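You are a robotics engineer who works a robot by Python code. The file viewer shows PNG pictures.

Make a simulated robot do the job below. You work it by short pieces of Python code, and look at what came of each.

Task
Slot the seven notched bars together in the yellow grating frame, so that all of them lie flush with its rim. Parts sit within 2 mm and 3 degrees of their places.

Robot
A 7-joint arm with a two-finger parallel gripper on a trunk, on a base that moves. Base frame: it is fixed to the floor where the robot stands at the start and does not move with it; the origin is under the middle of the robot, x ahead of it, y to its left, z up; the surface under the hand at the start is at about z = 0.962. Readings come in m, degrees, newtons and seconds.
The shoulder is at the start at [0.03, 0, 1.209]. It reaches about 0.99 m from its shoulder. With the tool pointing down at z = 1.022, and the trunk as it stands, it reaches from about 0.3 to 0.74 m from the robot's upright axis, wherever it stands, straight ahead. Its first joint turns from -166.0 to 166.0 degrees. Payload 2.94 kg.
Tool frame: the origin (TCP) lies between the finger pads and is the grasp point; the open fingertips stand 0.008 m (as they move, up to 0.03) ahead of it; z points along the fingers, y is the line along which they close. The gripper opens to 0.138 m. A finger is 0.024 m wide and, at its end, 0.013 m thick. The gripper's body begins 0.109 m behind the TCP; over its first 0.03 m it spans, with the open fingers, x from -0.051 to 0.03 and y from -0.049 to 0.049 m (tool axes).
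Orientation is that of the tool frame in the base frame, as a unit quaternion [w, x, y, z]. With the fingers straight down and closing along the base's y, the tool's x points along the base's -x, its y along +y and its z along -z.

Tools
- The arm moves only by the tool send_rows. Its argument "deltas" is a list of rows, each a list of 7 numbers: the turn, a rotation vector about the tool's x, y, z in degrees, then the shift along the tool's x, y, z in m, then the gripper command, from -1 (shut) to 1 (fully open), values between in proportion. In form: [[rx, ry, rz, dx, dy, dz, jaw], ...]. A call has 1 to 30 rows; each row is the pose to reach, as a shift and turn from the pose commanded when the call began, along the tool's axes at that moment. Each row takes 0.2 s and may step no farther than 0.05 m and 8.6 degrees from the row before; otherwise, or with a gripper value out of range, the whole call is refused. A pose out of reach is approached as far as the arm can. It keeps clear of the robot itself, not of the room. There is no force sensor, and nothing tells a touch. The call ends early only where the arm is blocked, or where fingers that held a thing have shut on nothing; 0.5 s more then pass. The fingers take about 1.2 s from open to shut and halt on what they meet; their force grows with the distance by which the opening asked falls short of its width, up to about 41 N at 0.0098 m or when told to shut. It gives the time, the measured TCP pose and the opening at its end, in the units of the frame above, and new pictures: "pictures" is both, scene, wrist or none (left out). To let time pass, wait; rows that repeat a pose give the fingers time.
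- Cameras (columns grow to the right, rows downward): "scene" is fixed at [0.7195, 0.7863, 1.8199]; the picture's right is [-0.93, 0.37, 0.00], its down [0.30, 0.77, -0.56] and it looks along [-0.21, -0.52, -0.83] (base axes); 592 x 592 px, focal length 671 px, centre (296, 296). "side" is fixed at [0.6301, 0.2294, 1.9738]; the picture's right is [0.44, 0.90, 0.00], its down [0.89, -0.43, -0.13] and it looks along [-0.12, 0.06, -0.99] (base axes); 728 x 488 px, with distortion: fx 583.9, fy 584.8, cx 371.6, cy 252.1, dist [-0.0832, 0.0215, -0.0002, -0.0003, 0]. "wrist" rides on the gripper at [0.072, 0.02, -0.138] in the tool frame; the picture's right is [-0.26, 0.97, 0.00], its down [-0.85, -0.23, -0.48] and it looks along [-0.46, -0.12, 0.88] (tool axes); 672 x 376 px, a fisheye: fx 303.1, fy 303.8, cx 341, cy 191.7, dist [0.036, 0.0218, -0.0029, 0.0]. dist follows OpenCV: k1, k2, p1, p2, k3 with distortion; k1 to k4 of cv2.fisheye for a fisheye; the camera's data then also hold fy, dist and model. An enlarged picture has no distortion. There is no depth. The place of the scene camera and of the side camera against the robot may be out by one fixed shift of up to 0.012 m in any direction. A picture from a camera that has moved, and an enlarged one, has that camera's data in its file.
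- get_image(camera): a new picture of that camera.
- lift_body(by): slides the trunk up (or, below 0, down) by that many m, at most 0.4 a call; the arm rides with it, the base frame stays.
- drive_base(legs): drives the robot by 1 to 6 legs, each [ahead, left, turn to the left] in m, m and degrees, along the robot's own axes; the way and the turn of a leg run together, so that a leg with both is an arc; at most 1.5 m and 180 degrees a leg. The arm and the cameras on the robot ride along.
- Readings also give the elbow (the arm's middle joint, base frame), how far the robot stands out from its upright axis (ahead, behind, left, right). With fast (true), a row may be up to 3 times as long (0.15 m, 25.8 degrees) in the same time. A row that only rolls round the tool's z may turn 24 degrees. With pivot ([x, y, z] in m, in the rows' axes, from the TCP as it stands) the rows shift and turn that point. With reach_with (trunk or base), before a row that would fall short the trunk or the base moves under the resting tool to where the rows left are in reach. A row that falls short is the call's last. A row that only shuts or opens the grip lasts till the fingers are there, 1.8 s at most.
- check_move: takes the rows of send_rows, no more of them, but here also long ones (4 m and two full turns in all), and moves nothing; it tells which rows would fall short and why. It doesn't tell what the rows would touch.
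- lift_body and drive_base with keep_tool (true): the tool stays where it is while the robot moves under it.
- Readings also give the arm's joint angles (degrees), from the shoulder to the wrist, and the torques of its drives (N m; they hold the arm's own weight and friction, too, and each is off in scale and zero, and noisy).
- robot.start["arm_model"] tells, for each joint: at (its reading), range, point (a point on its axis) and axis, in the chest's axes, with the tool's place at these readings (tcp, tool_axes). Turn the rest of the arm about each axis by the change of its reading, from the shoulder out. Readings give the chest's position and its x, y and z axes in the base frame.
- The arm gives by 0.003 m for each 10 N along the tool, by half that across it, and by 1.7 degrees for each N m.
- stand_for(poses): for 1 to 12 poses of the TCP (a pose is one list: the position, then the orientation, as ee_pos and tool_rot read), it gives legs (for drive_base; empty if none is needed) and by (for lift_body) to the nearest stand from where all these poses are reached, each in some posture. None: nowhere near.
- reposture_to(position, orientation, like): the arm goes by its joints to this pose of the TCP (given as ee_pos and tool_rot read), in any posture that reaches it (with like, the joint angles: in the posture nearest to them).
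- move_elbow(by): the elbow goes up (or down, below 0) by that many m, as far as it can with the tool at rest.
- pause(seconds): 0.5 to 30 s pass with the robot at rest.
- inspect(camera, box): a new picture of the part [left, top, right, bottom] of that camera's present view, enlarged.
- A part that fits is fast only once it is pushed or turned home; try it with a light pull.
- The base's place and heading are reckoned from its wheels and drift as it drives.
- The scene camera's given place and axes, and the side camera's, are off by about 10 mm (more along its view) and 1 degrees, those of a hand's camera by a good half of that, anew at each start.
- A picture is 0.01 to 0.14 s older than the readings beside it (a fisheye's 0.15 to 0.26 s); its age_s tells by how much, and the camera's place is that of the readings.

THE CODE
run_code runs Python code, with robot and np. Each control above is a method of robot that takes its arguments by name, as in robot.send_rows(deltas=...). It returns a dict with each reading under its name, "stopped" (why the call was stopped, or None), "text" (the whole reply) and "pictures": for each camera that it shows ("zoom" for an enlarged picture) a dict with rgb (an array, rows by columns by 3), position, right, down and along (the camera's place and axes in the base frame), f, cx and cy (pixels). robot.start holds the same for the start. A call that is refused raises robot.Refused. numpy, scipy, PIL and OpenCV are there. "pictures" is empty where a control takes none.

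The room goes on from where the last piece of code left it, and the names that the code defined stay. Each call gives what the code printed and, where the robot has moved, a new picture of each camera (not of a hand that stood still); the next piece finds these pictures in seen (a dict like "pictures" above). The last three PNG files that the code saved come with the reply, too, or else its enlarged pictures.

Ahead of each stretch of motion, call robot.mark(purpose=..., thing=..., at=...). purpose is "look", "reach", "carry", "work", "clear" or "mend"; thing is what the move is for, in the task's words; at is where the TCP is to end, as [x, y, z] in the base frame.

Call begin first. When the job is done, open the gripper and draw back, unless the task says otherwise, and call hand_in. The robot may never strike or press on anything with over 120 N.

Request:
begin()

```text
The code runs in /workdir/runs/start0.
time: 0.0
ee_pos: [0.4067, 0.1467, 1.2482]
tool_rot: [0.0, 0.0, 1.0, 0.001]
width: 0.1381
joint angles: [-19.4, 3.4, 1.9, 99.7, -0.1, 76.9, 21.3]
joint torques: [-0.43, -9.04, 0.73, -9.25, 0.0, -0.05, -0.04]
elbow: [0.0819, 0.0199, 1.5673]
trunk travel left (down, up): [-0.43, 0.024]
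robot x, y, heading: [0.0013, -0.0023, -0.1]
stands out: [0.458, 0.283, 0.283, 0.283]
chest position: [-0.0001, -0.0002, 1.2099]
chest axes: [[1.0, 0.0, 0.0], [0.0, 1.0, 0.0], [0.0, 0.0, 1.0]]
at 0 s; pictures: scene, wrist, side
```

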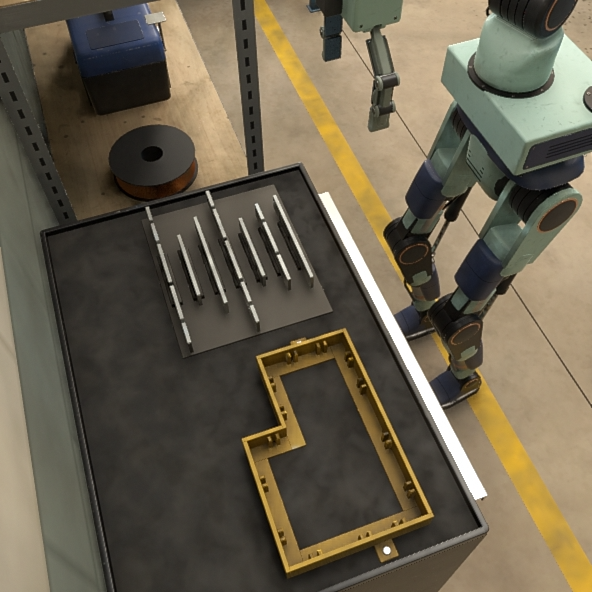

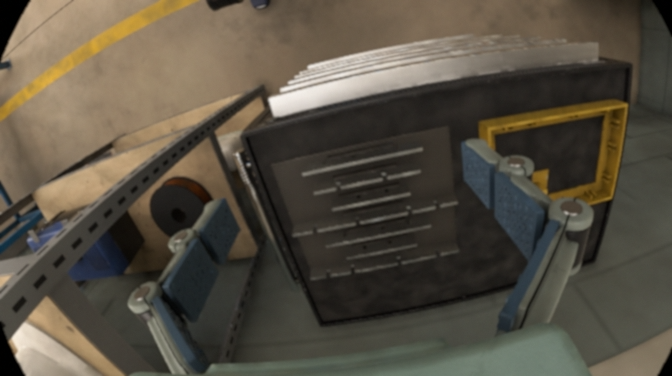

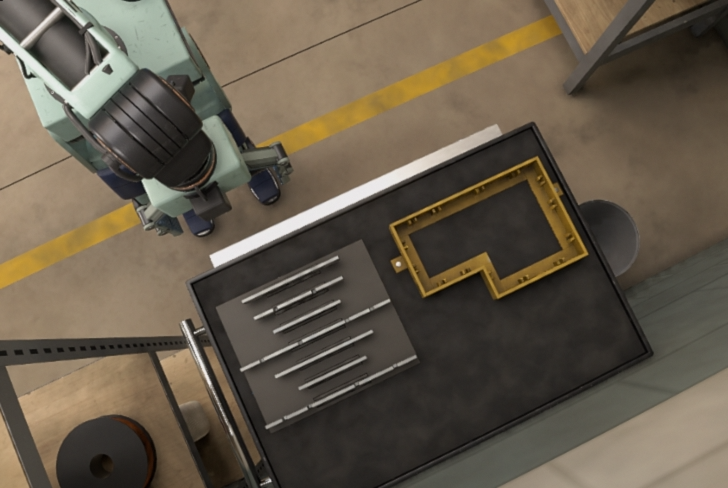

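```python
from PIL import Image
import cv2, json
print(robot.start.keys())
print(robot.start['arm_model'])
def sv(p,name): Image.fromarray(p['rgb']).save(name)
for k,p in robot.start['pictures'].items():
    print(k,{a:b for a,b in p.items() if a!='rgb'}, p['rgb'].shape)
z1=robot.inspect(camera='scene',box=[130,170,340,380])['pictures']['zoom']
z2=robot.inspect(camera='side',box=[210,230,430,450])['pictures']['zoom']
z3=robot.inspect(camera='side',box=[380,130,600,330])['pictures']['zoom']
for z in (z1,z2,z3): print({a:b for a,b in z.items() if a!='rgb'}, z['rgb'].shape)
```

```text
dict_keys(['stopped', 'text', 'time', 'ee_pos', 'tool_rot', 'width', 'joint angles', 'joint torques', 'elbow', 'trunk travel left (down, up)', 'robot x, y, heading', 'stands out', 'chest position', 'chest axes', 'pictures', 'arm_model'])
{'at': [-19.37, 3.42, 1.94, 99.72, -0.12, 76.87, 21.34], 'range': [[-164.0, 164.0], [-84.0, 118.0], [-147.0, 147.0], [2.0, 147.0], [-164.0, 164.0], [-115.0, 115.0], [-172.0, 172.0]], 'point': [[0.03, 0.0, -0.14], [0.03, 0.0, 0.0], [0.0361, 0.0021, 0.1078], [0.0821, 0.0195, 0.3573], [0.1909, 0.062, 0.3652], [0.4068, 0.1463, 0.3111], [0.4068, 0.1463, 0.2411]], 'axis': [[0.0, 0.0, -1.0], [-0.3317, 0.9434, 0.0], [0.0562, 0.0198, 0.9982], [-0.3635, 0.9316, 0.002], [0.9071, 0.3544, -0.2272], [-0.3639, 0.9314, -0.0001], [0.0, -0.0001, -1.0]], 'slides': [False, False, False, False, False, False, False], 'tcp': [0.4068, 0.1463, 0.0391], 'tool_axes': [[-1.0, 0.0, 0.0], [0.0, 1.0, -0.0001], [0.0, -0.0001, -1.0]]}
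scene {'position': array([0.7195, 0.7863, 1.8199]), 'right': array([-0.9301,  0.3673,  0.    ]), 'down': array([ 0.3034,  0.7682, -0.5637]), 'along': array([-0.2071, -0.5243, -0.826 ]), 'f': 671.4, 'cx': 296.0, 'cy': 296.0, 'age_s': 0.045} (592, 592, 3)
wrist {'position': array([0.335 , 0.1663, 1.3869]), 'right': array([ 2.622e-01,  9.650e-01, -7.000e-04]), 'down': array([ 0.8485, -0.2302,  0.4766]), 'along': array([ 0.4597, -0.1255, -0.8792]), 'f': 303.1, 'cx': 341.0, 'cy': 191.7, 'fy': 303.8, 'dist': array([ 0.036 ,  0.0218, -0.0029,  0.    ]), 'model': 'fisheye', 'age_s': 0.183} (376, 672, 3)
side {'position': array([0.6301, 0.2294, 1.9738]), 'right': array([0.437 , 0.8995, 0.    ]), 'down': array([ 0.8918, -0.4333, -0.1303]), 'along': array([-0.1172,  0.0569, -0.9915]), 'f': 583.9, 'cx': 371.6, 'cy': 252.1, 'fy': 584.8, 'dist': array([-0.0832,  0.0215, -0.0002, -0.0003,  0.    ]), 'model': 'radial', 'age_s': 0.025} (488, 728, 3)
{'position': array([0.7195, 0.7863, 1.8199]), 'right': array([-0.9301,  0.3673,  0.    ]), 'down': array([ 0.3034,  0.7682, -0.5637]), 'along': array([-0.2071, -0.5243, -0.826 ]), 'f': 1892.6, 'cx': 468.0, 'cy': 355.2, 'age_s': 0.045} (592, 592, 3)
{'position': array([0.6301, 0.2294, 1.9738]), 'right': array([0.437 , 0.8995, 0.    ]), 'down': array([ 0.8918, -0.4333, -0.1303]), 'along': array([-0.1172,  0.0569, -0.9915]), 'f': 1271.3, 'cx': 478.3, 'cy': 48.1, 'age_s': 0.025} (485, 728, 3)
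{'position': array([0.6301, 0.2294, 1.9738]), 'right': array([0.437 , 0.8995, 0.    ]), 'down': array([ 0.8918, -0.4333, -0.1303]), 'along': array([-0.1172,  0.0569, -0.9915]), 'f': 1397.2, 'cx': 76.1, 'cy': 296.3, 'age_s': 0.025} (485, 728, 3)
at 0 s; pictures: 002_zoom.png, 003_zoom.png, 004_zoom.png
```

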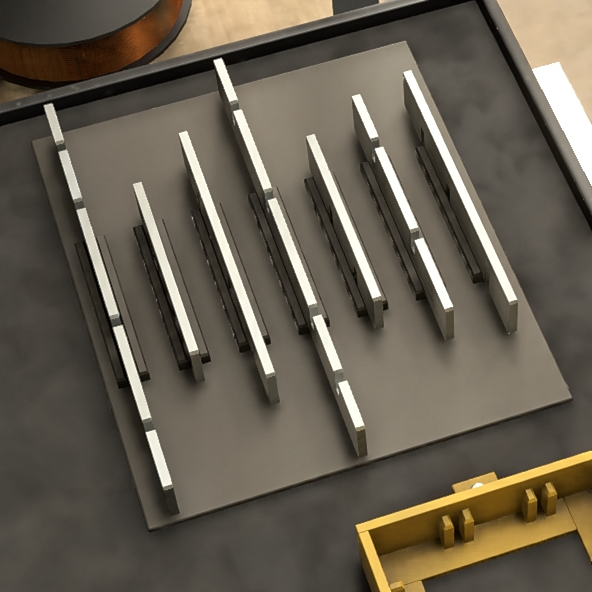

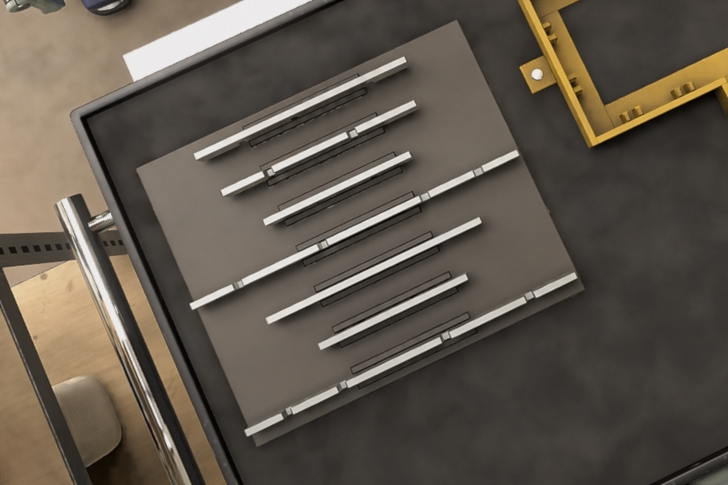

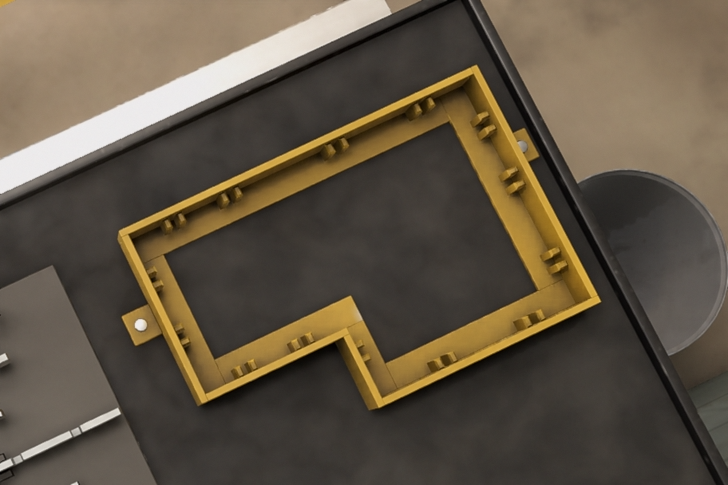

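```python
Z={}
def zoom(cam,box,name=None):
    p=robot.inspect(camera=cam,box=box)['pictures']['zoom']
    if name:
        Z[name]=p; sv(p,name+'.png')
    return p
zoom('scene',[225,185,325,295],'s1')
zoom('scene',[165,205,275,320],'s2')
zoom('scene',[235,320,385,470],'s3')
```

```text
at 0 s; pictures: s1.png, s2.png, s3.png
```

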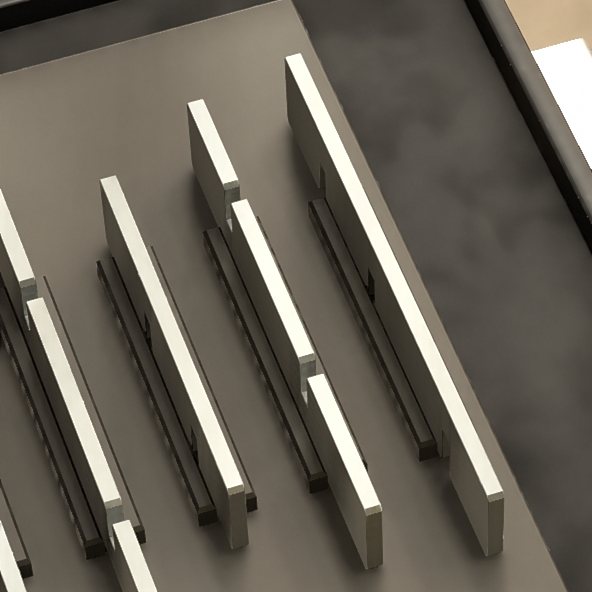

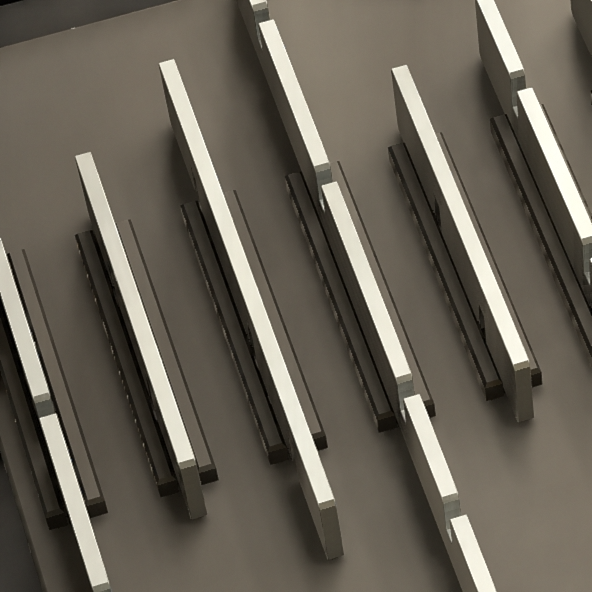

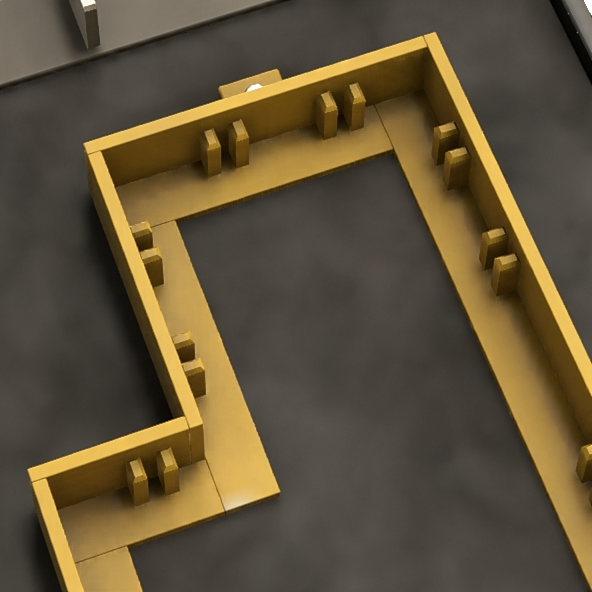

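```python
zoom('scene',[235,430,385,580],'s4')
zoom('scene',[330,400,450,570],'s5')
zoom('wrist',[260,110,480,300],'w1')
for k in Z: print(k,{a:b for a,b in Z[k].items() if a!='rgb'}, Z[k]['rgb'].shape)
```

```text
s1 {'position': array([0.7195, 0.7863, 1.8199]), 'right': array([-0.9301,  0.3673,  0.    ]), 'down': array([ 0.3034,  0.7682, -0.5637]), 'along': array([-0.2071, -0.5243, -0.826 ]), 'f': 3613.2, 'cx': 409.0, 'cy': 597.4, 'age_s': 0.045} (592, 592, 3)
s2 {'position': array([0.7195, 0.7863, 1.8199]), 'right': array([-0.9301,  0.3673,  0.    ]), 'down': array([ 0.3034,  0.7682, -0.5637]), 'along': array([-0.2071, -0.5243, -0.826 ]), 'f': 3456.1, 'cx': 687.2, 'cy': 468.5, 'age_s': 0.045} (592, 592, 3)
s3 {'position': array([0.7195, 0.7863, 1.8199]), 'right': array([-0.9301,  0.3673,  0.    ]), 'down': array([ 0.3034,  0.7682, -0.5637]), 'along': array([-0.2071, -0.5243, -0.826 ]), 'f': 2649.7, 'cx': 240.7, 'cy': -94.7, 'age_s': 0.045} (592, 592, 3)
s4 {'position': array([0.7195, 0.7863, 1.8199]), 'right': array([-0.9301,  0.3673,  0.    ]), 'down': array([ 0.3034,  0.7682, -0.5637]), 'along': array([-0.2071, -0.5243, -0.826 ]), 'f': 2649.7, 'cx': 240.7, 'cy': -528.9, 'age_s': 0.045} (592, 592, 3)
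s5 {'position': array([0.7195, 0.7863, 1.8199]), 'right': array([-0.9301,  0.3673,  0.    ]), 'down': array([ 0.3034,  0.7682, -0.5637]), 'along': array([-0.2071, -0.5243, -0.826 ]), 'f': 2337.9, 'cx': -31.3, 'cy': -362.2, 'age_s': 0.045} (592, 592, 3)
w1 {'position': array([0.335 , 0.1663, 1.3869]), 'right': array([ 2.622e-01,  9.650e-01, -7.000e-04]), 'down': array([ 0.8485, -0.2302,  0.4766]), 'along': array([ 0.4597, -0.1255, -0.8792]), 'f': 847.4, 'cx': 240.2, 'cy': 292.5, 'age_s': 0.183} (672, 672, 3)
at 0 s; pictures: s4.png, s5.png, w1.png
```

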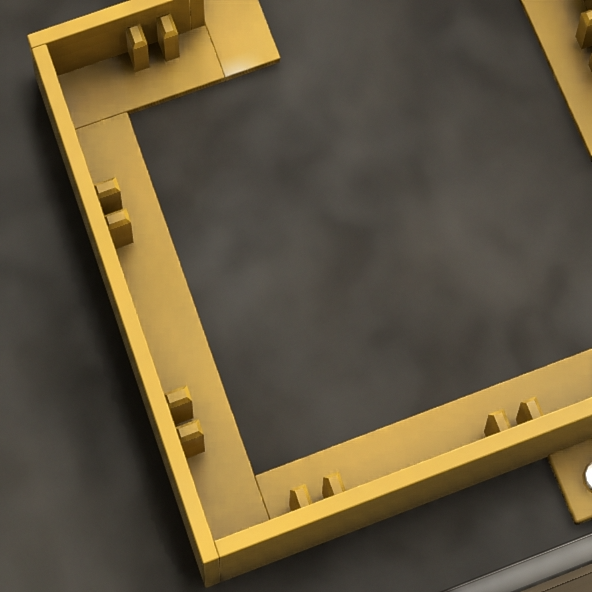

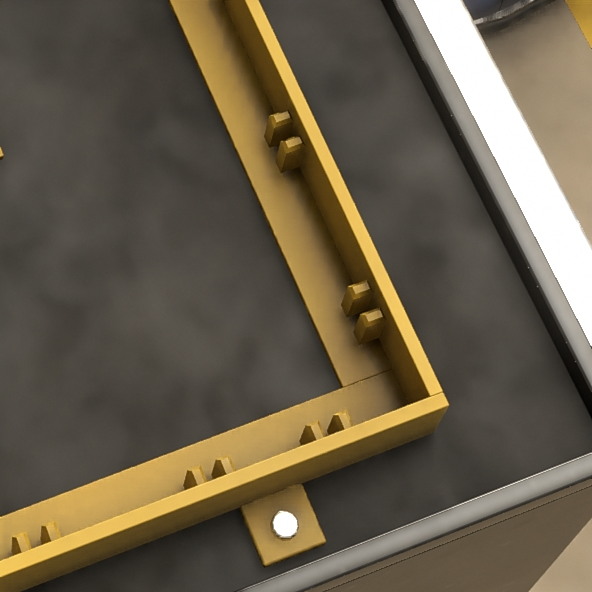

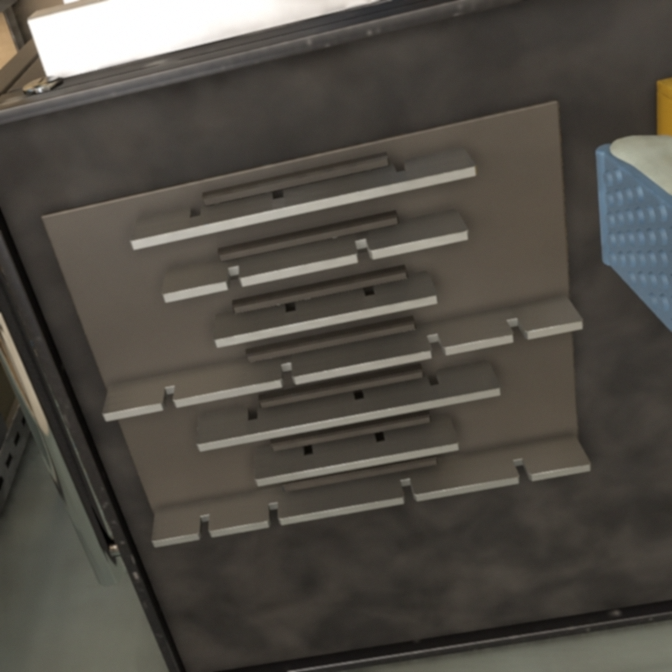

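```python
import pickle, time
def meta(p): return {a:b for a,b in p.items() if a!='rgb'}
def mosaic(cam,box,tile,F):
    l,t,r,b=box; tw,th=tile
    ps=[]
    nx=int(np.ceil((r-l-tw)/(tw*0.85)))+1; ny=int(np.ceil((b-t-th)/(th*0.85)))+1
    for y in np.linspace(t,b-th,max(ny,1)):
        for x in np.linspace(l,r-tw,max(nx,1)):
            ps.append(robot.inspect(camera=cam,box=[int(x),int(y),int(x)+tw,int(y)+th])['pictures']['zoom'])
    x0=min((0-p['cx'])/p['f'] for p in ps); x1=max((p['rgb'].shape[1]-p['cx'])/p['f'] for p in ps)
    y0=min((0-p['cy'])/p['f'] for p in ps); y1=max((p['rgb'].shape[0]-p['cy'])/p['f'] for p in ps)
    W=int((x1-x0)*F);H=int((y1-y0)*F); cx=-x0*F; cy=-y0*F
    acc=np.zeros((H,W,3),np.float32); ws=np.zeros((H,W),np.float32)
    for p in ps:
        assert np.allclose(p['along'],ps[0]['along'],atol=2e-3)
        s=F/p['f']
        # pixel-centre convention: coordinate u = index+0.5
        M=np.array([[s,0,cx-0.5+s*(0.5-p['cx'])],[0,s,cy-0.5+s*(0.5-p['cy'])]])
        h,w=p['rgb'].shape[:2]
        wy=np.minimum(np.arange(h),np.arange(h)[::-1]).clip(0,40); wx=np.minimum(np.arange(w),np.arange(w)[::-1]).clip(0,40)
        wt=cv2.warpAffine(np.outer(wy,wx).astype(np.float32),M,(W,H))
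        im=cv2.warpAffine(p['rgb'].astype(np.float32),M,(W,H),flags=cv2.INTER_CUBIC,borderMode=cv2.BORDER_REPLICATE)
        acc+=im*wt[...,None]; ws+=wt
    out=dict(meta(ps[0])); out.update(f=F,cx=cx,cy=cy,rgb=(acc/np.maximum(ws,1e-6)[...,None]).clip(0,255).astype(np.uint8))
    return out
t0=time.time()
M={}
M['side_bars']=mosaic('side',[210,235,430,440],(121,81),3500)
M['side_frame']=mosaic('side',[380,145,600,310],(121,81),3500)
print(time.time()-t0)
for k in M: sv(M[k],k+'.png'); print(k,meta(M[k]),M[k]['rgb'].shape)
```

```text
14.391417741775513
side_bars {'position': array([0.6301, 0.2294, 1.9738]), 'right': array([0.437 , 0.8995, 0.    ]), 'down': array([ 0.8918, -0.4333, -0.1303]), 'along': array([-0.1172,  0.0569, -0.9915]), 'f': 3500, 'cx': 987.9978819791728, 'cy': 102.78440274704751, 'age_s': 0.025} (1244, 1345, 3)
side_frame {'position': array([0.6301, 0.2294, 1.9738]), 'right': array([0.437 , 0.8995, 0.    ]), 'down': array([ 0.8918, -0.4333, -0.1303]), 'along': array([-0.1172,  0.0569, -0.9915]), 'f': 3500, 'cx': -48.696528878006625, 'cy': 651.8454659691982, 'age_s': 0.025} (1004, 1342, 3)
at 0 s; pictures: side_bars.png, side_frame.png
```

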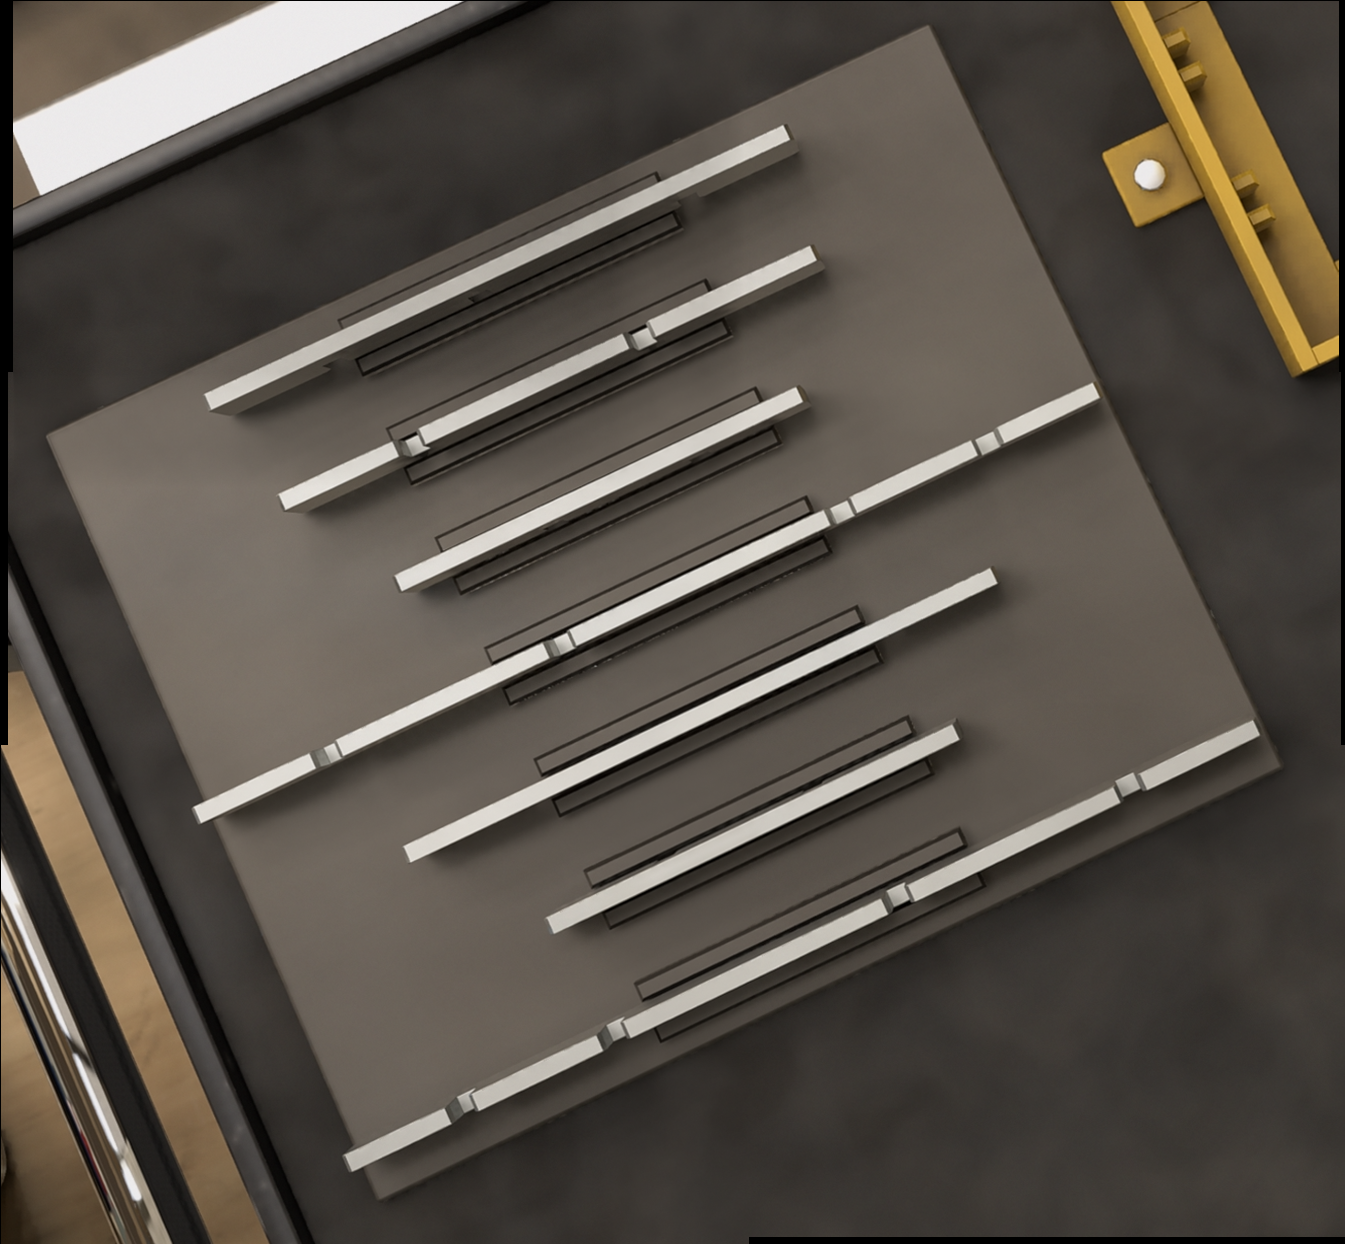

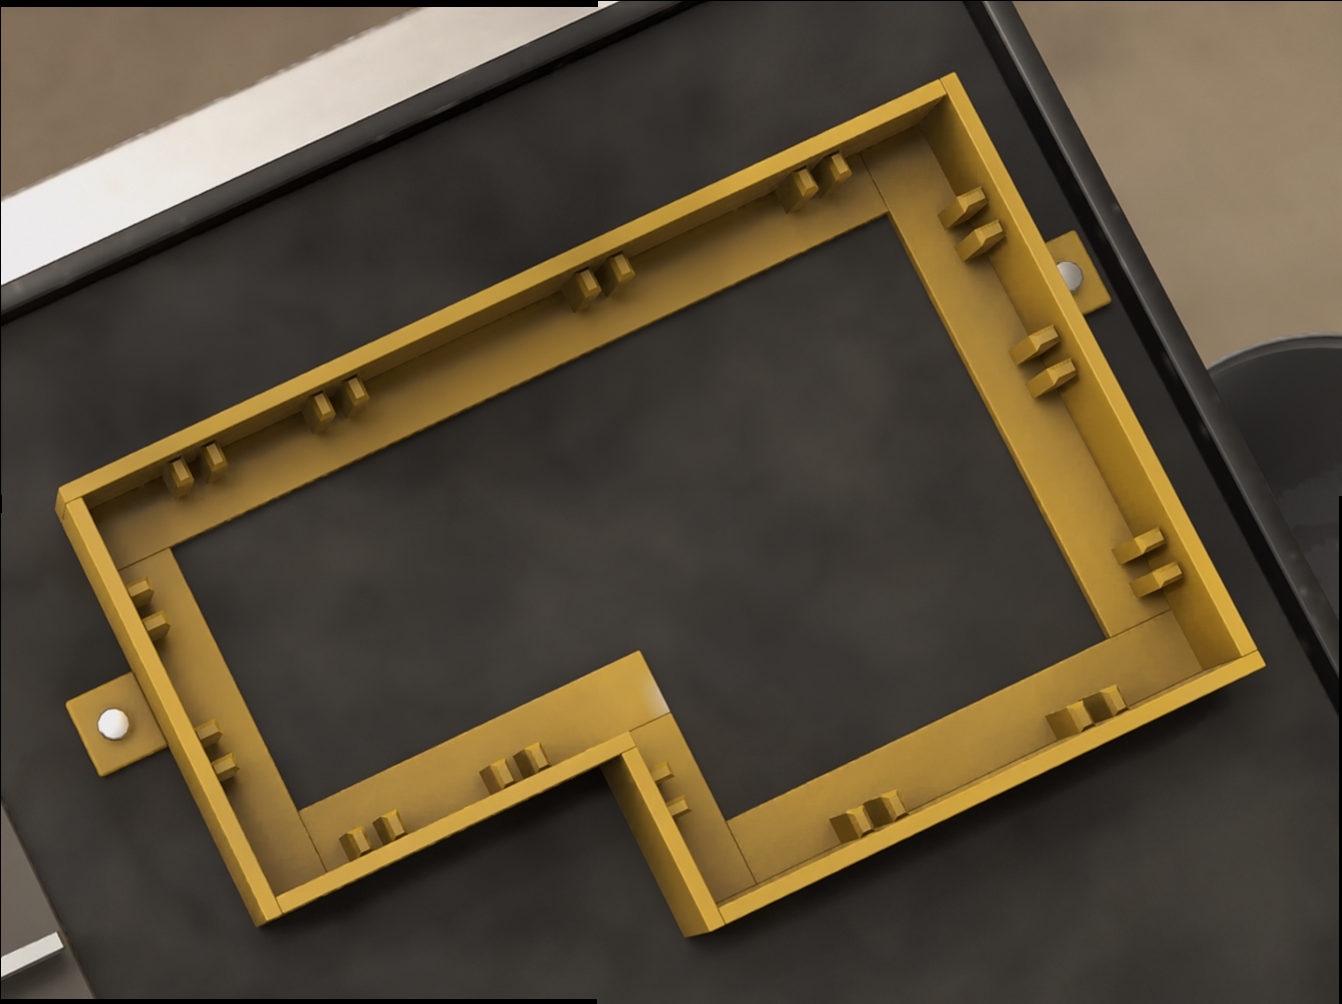

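```python
M['scene_bars']=mosaic('scene',[135,175,340,365],(99,99),4000)
M['scene_frame']=mosaic('scene',[235,320,445,585],(99,99),4000)
M['w0_bars']=mosaic('wrist',[265,120,470,295],(112,63),1800)
for k in ['scene_bars','scene_frame','w0_bars']: sv(M[k],k+'.png'); print(k,meta(M[k]),M[k]['rgb'].shape)
```

```text
scene_bars {'position': array([0.7195, 0.7863, 1.8199]), 'right': array([-0.9301,  0.3673,  0.    ]), 'down': array([ 0.3034,  0.7682, -0.5637]), 'along': array([-0.2071, -0.5243, -0.826 ]), 'f': 4000, 'cx': 959.1989239276642, 'cy': 720.9684651023763, 'age_s': 0.045} (1132, 1221, 3)
scene_frame {'position': array([0.7195, 0.7863, 1.8199]), 'right': array([-0.9301,  0.3673,  0.    ]), 'down': array([ 0.3034,  0.7682, -0.5637]), 'along': array([-0.2071, -0.5243, -0.826 ]), 'f': 4000, 'cx': 363.47332237333734, 'cy': -142.97812982613462, 'age_s': 0.045} (1578, 1251, 3)
w0_bars {'position': array([0.335 , 0.1663, 1.3869]), 'right': array([ 2.622e-01,  9.650e-01, -7.000e-04]), 'down': array([ 0.8485, -0.2302,  0.4766]), 'along': array([ 0.4597, -0.1255, -0.8792]), 'f': 1800, 'cx': 475.86565096952916, 'cy': 615.0089552238805, 'age_s': 0.183} (1439, 1315, 3)
at 0 s; pictures: scene_bars.png, scene_frame.png, w0_bars.png
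```

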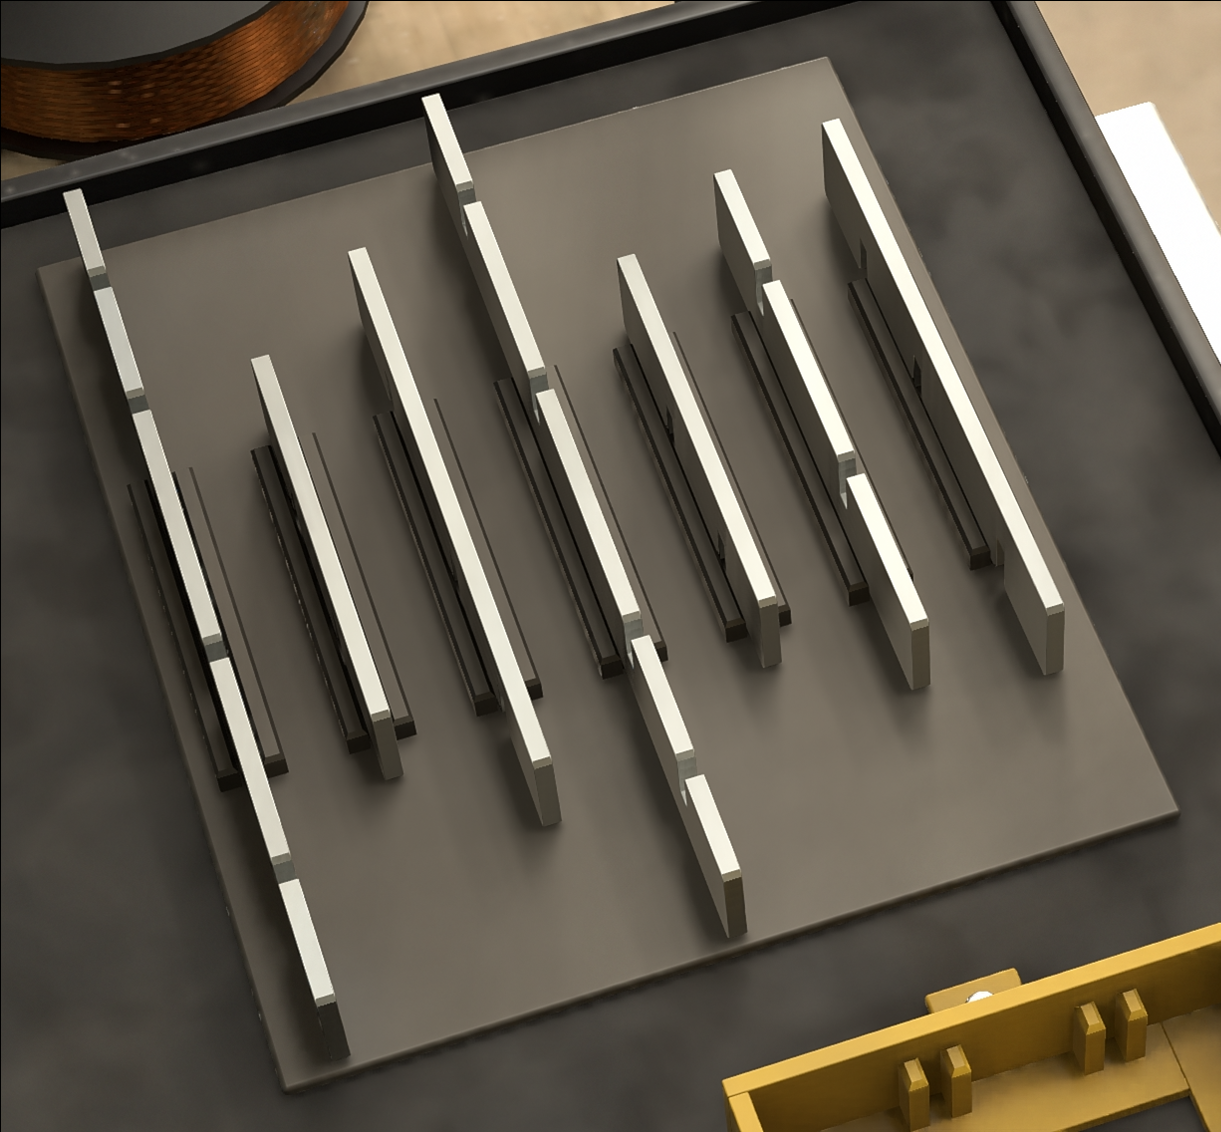

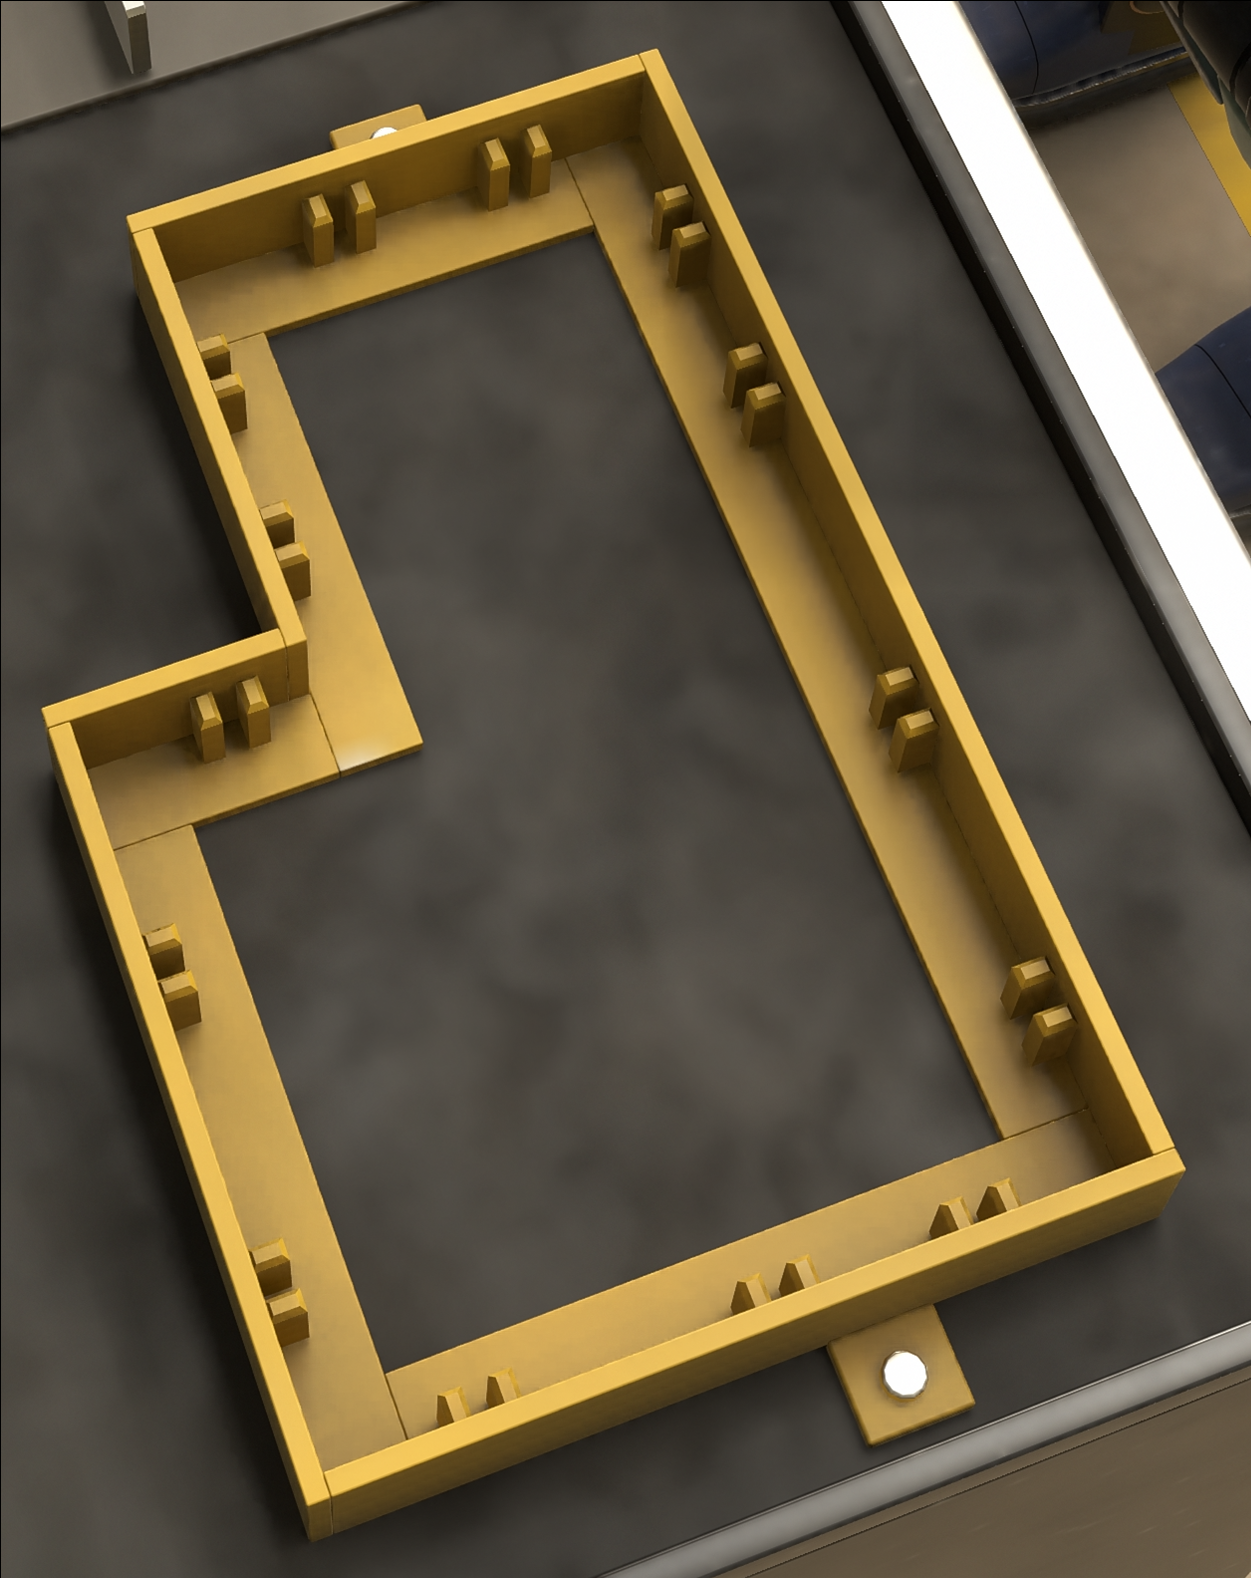

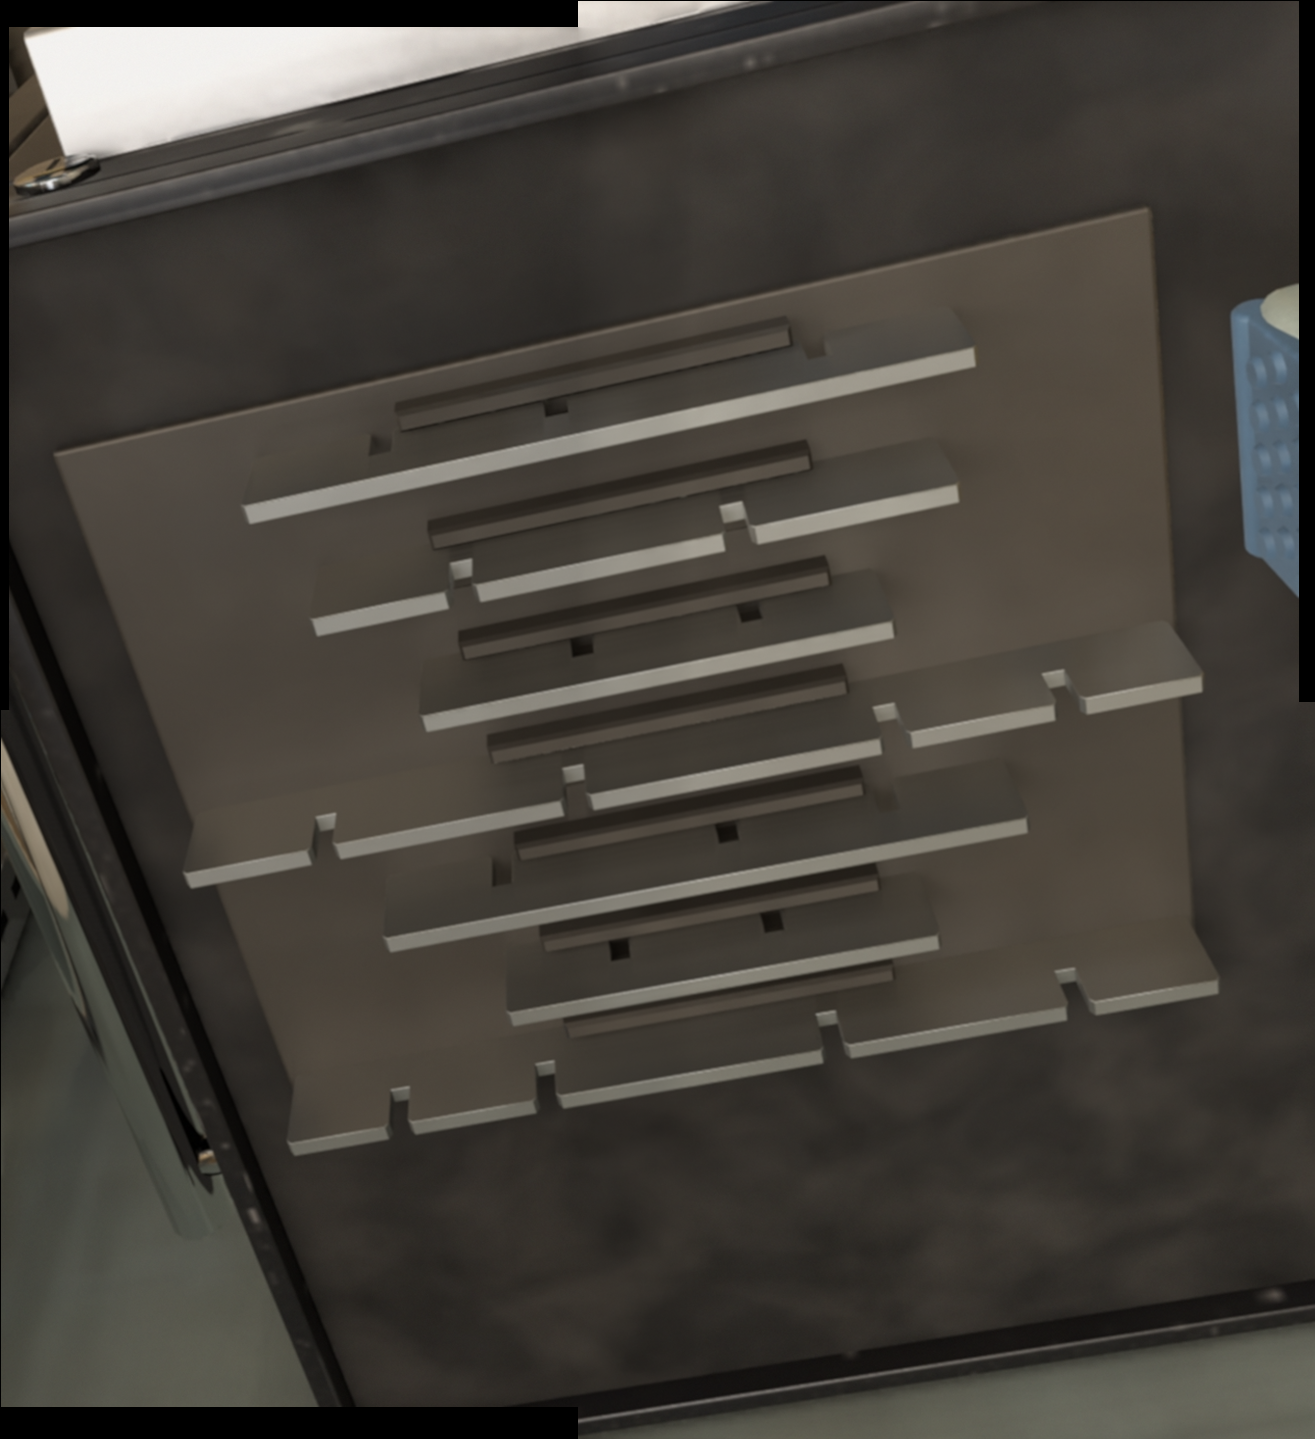

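```python
zoom('wrist',[470,85,640,215],'w0_frame')
zoom('scene',[290,0,430,140],'s0_grip')
zoom('side',[120,120,310,250],'d0_grip')
for k in ['w0_frame','s0_grip','d0_grip']: print(k,meta(Z[k]),Z[k]['rgb'].shape)
```

```text
w0_frame {'position': array([0.335 , 0.1663, 1.3869]), 'right': array([ 2.622e-01,  9.650e-01, -7.000e-04]), 'down': array([ 0.8485, -0.2302,  0.4766]), 'along': array([ 0.4597, -0.1255, -0.8792]), 'f': 674.8, 'cx': -304.0, 'cy': 473.5, 'age_s': 0.183} (672, 672, 3)
s0_grip {'position': array([0.7195, 0.7863, 1.8199]), 'right': array([-0.9301,  0.3673,  0.    ]), 'down': array([ 0.3034,  0.7682, -0.5637]), 'along': array([-0.2071, -0.5243, -0.826 ]), 'f': 2838.9, 'cx': 25.4, 'cy': 1251.7, 'age_s': 0.045} (592, 592, 3)
d0_grip {'position': array([0.6301, 0.2294, 1.9738]), 'right': array([0.437 , 0.8995, 0.    ]), 'down': array([ 0.8918, -0.4333, -0.1303]), 'along': array([-0.1172,  0.0569, -0.9915]), 'f': 2142.4, 'cx': 947.4, 'cy': 492.8, 'age_s': 0.025} (485, 728, 3)
at 0 s; pictures: w0_frame.png, s0_grip.png, d0_grip.png
```

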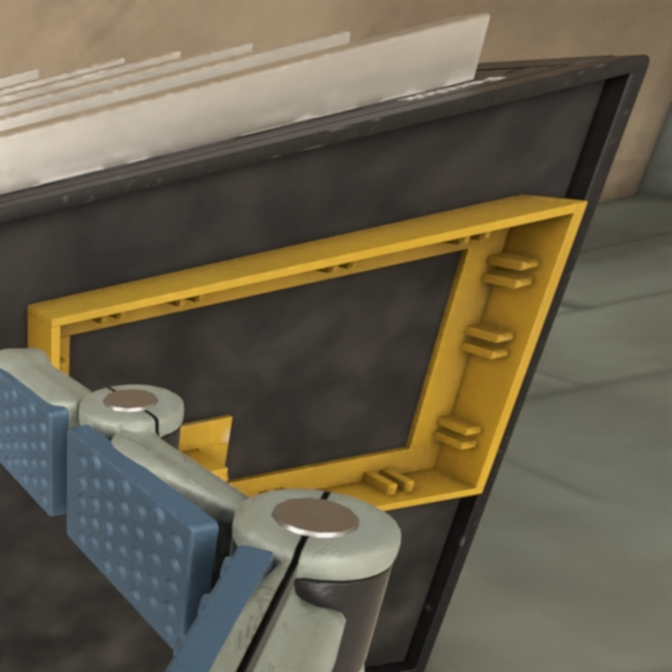

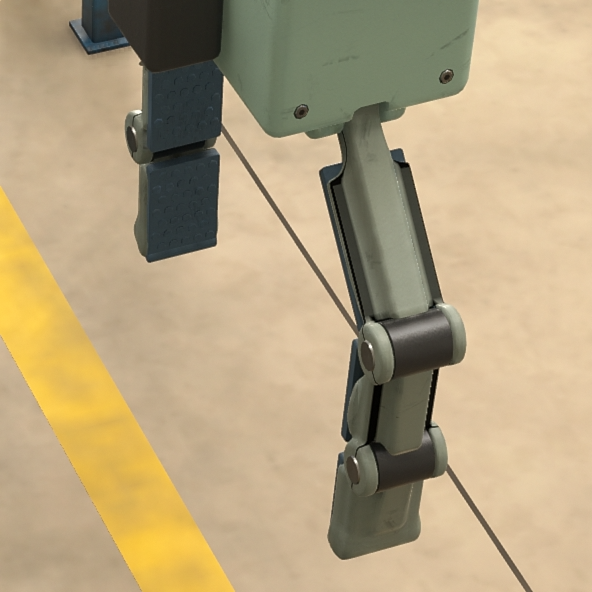

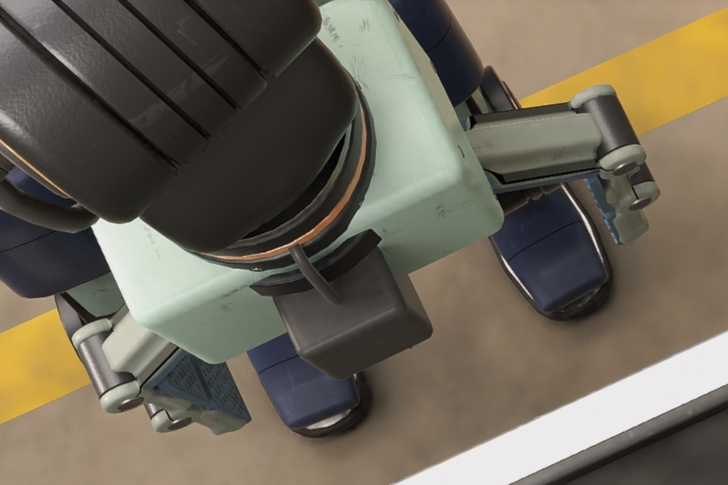

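```python
from scipy.spatial.transform import Rotation as Rot
from scipy.optimize import least_squares
np.set_printoptions(precision=4,suppress=True,linewidth=160)
M['w0_frame']=Z['w0_frame']; M['s0_grip']=Z['s0_grip']; M['d0_grip']=Z['d0_grip']
def camR(p):
    R=np.array([p['right'],p['down'],p['along']]).T
    u,s,vt=np.linalg.svd(R); return u@vt
def camof(k): return 'side' if k.startswith(('side','d')) else 'scene' if k.startswith('s') else 'wrist'
def proj(p,P,c=np.zeros(6)):
    R0=camR(p); R=R0@Rot.from_rotvec(c[:3]).as_matrix(); o=p['position']+R0@c[3:]
    q=(np.atleast_2d(P)-o)@R
    return np.c_[p['f']*q[:,0]/q[:,2]+p['cx'],p['f']*q[:,1]/q[:,2]+p['cy']]
def bp(p,uv,z,c=np.zeros(6)):
    R0=camR(p); R=R0@Rot.from_rotvec(c[:3]).as_matrix(); o=p['position']+R0@c[3:]
    uv=np.atleast_2d(uv).astype(float)
    d=np.c_[(uv[:,0]-p['cx'])/p['f'],(uv[:,1]-p['cy'])/p['f'],np.ones(len(uv))]@R.T
    return o+d*((z-o[2])/d[:,2])[:,None]
obs={'side_bars':{'A':(47,436),'B':(930,26),'C':(1283,767),'D':(380,1199)},
'scene_bars':{'A':(828,57),'B':(1179,811),'C':(286,1089),'D':(38,269)},
'w0_bars':{'A':(54,454),'B':(1150,209)},
'side_frame':{'P1':(60,488),'P2':(954,72),'P3':(1266,664),'P4':(717,930),'P6':(269,922),'L1':(170,548),'L2':(888,212),'L3':(1109,637),'L4':(726,821),'L5':(640,651),'L6':(299,811)},
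'scene_frame':{'P1':(657,49),'P2':(1186,1168),'P3':(310,1505),'P4':(42,709),'P6':(127,217),'L1':(594,226),'L2':(1003,1138),'L3':(386,1374),'L4':(192,824),'L5':(423,742),'L6':(265,333)},
'w0_frame':{'P1':(51,319),'P2':(586,203),'P3':(482,493)}}
E={'side_bars':[(208,402),(787,133),(282,502),(812,254),(398,583),(801,395),(197,815),(1096,390),(407,854),(993,576),(549,926),(957,732),(347,1163),(1256,728)],
'scene_bars':[(830,121),(1054,604),(722,171),(919,621),(626,256),(767,599),(431,96),(732,871),(357,250),(541,759),(260,357),(379,711),(72,191),(325,996)],
'w0_bars':[(247,515),(974,356),(315,627),(957,492),(425,723),(892,629),(188,880),(1201,683),(388,944),(1026,824),(512,1019),(938,941),(292,1148),(1217,986)]}
for k,v in E.items():
    for i,uv in enumerate(v): obs[k][f'b{i//2+1}{"mp"[i%2]}']=uv
names=sorted({n for k in obs for n in obs[k]})
X0=np.array([bp(M[k],obs[k][n],0.99)[0] for n in names for k in ('side_bars','side_frame') if n in obs[k]])
cams=['scene','side','wrist']
def res(x):
    C=dict(zip(cams,x[:18].reshape(3,6))); X=dict(zip(names,x[18:].reshape(-1,3))); r=[]
    for k in obs:
        ns=list(obs[k]); r+=list(((proj(M[k],np.array([X[n] for n in ns]),C[camof(k)])-np.array([obs[k][n] for n in ns])-0.5)/1.2).ravel())
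    for c in cams:
        s=0.55 if c=='wrist' else 1
        r+=list(C[c][:3]/np.radians(0.6*s))+list(C[c][3:]/(0.007*s))
    zb=np.array([X[n][2] for n in names if n[0]=='b']); r+=list((zb-zb.mean())/0.0003)
    zb=np.array([X[n][2] for n in names if n[0]=='P']); r+=list((zb-zb.mean())/0.0003)
    return np.array(r)
s=least_squares(res,np.r_[np.zeros(18),X0.ravel()],x_scale=0.001)
print(s.cost,len(s.fun),np.abs(s.fun).max())
CC=dict(zip(cams,s.x[:18].reshape(3,6))); X=dict(zip(names,s.x[18:].reshape(-1,3)))
for c in cams: print(c,np.degrees(CC[c][:3]),CC[c][3:])
for n in names: print(n,X[n])
for i in range(1,8):
    d=X[f'b{i}p']-X[f'b{i}m']; print(i,np.linalg.norm(d),np.degrees(np.arctan2(d[1],d[0])),(X[f'b{i}p']+X[f'b{i}m'])/2)
```

```text
21.330707088546195 191 1.874980613846636
scene [-0.1234 -0.4811  0.0007] [-0.0125  0.0059  0.0001]
side [0.2024 0.1102 0.7336] [0.0062 0.0029 0.0096]
wrist [ 0.1747  0.1431 -0.4009] [-0.0028 -0.0023 -0.0058]
A [0.479  0.0125 0.9632]
B [0.4862 0.2904 0.9633]
C [0.7195 0.2847 0.9632]
D [0.7121 0.0075 0.9638]
L1 [0.5152 0.3654 0.963 ]
L2 [0.521  0.5991 0.9634]
L3 [0.66   0.596  0.9625]
L4 [0.6573 0.4716 0.9634]
L5 [0.6027 0.4727 0.9639]
L6 [0.5997 0.3635 0.9635]
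P1 [0.4898 0.3414 0.9939]
P2 [0.4968 0.6247 0.9941]
P3 [0.6855 0.6203 0.9941]
P4 [0.6817 0.4471 0.9944]
P6 [0.6241 0.3382 0.994 ]
b1m [0.4955 0.0629 0.9934]
b1p [0.4998 0.2391 0.9935]
b2m [0.5295 0.0696 0.9934]
b2p [0.5335 0.2307 0.9933]
b3m [0.5638 0.0887 0.9934]
b3p [0.5671 0.2102 0.9933]
b4m [0.5958 0.013  0.9934]
b4p [0.6026 0.284  0.9934]
b5m [0.6309 0.0596 0.9933]
b5p [0.6354 0.2357 0.9933]
b6m [0.6655 0.0861 0.9934]
b6p [0.6687 0.2076 0.9934]
b7m [0.6974 0.0104 0.9933]
b7p [0.7044 0.2814 0.9934]
1 0.17626529707843022 88.58831570215997 [0.4977 0.151  0.9934]
2 0.1612364766551958 88.58676309098621 [0.5315 0.1502 0.9934]
3 0.12153280257723265 88.46286411859043 [0.5654 0.1495 0.9934]
4 0.2711476461471428 88.55983067623127 [0.5992 0.1485 0.9934]
5 0.1762079620296477 88.51177411576967 [0.6331 0.1477 0.9933]
6 0.12159312988514785 88.50104202599108 [0.6671 0.1468 0.9934]
7 0.2711704619070237 88.52362667022915 [0.7009 0.1459 0.9933]
at 0 s; pictures: none, as the robot has not moved
```

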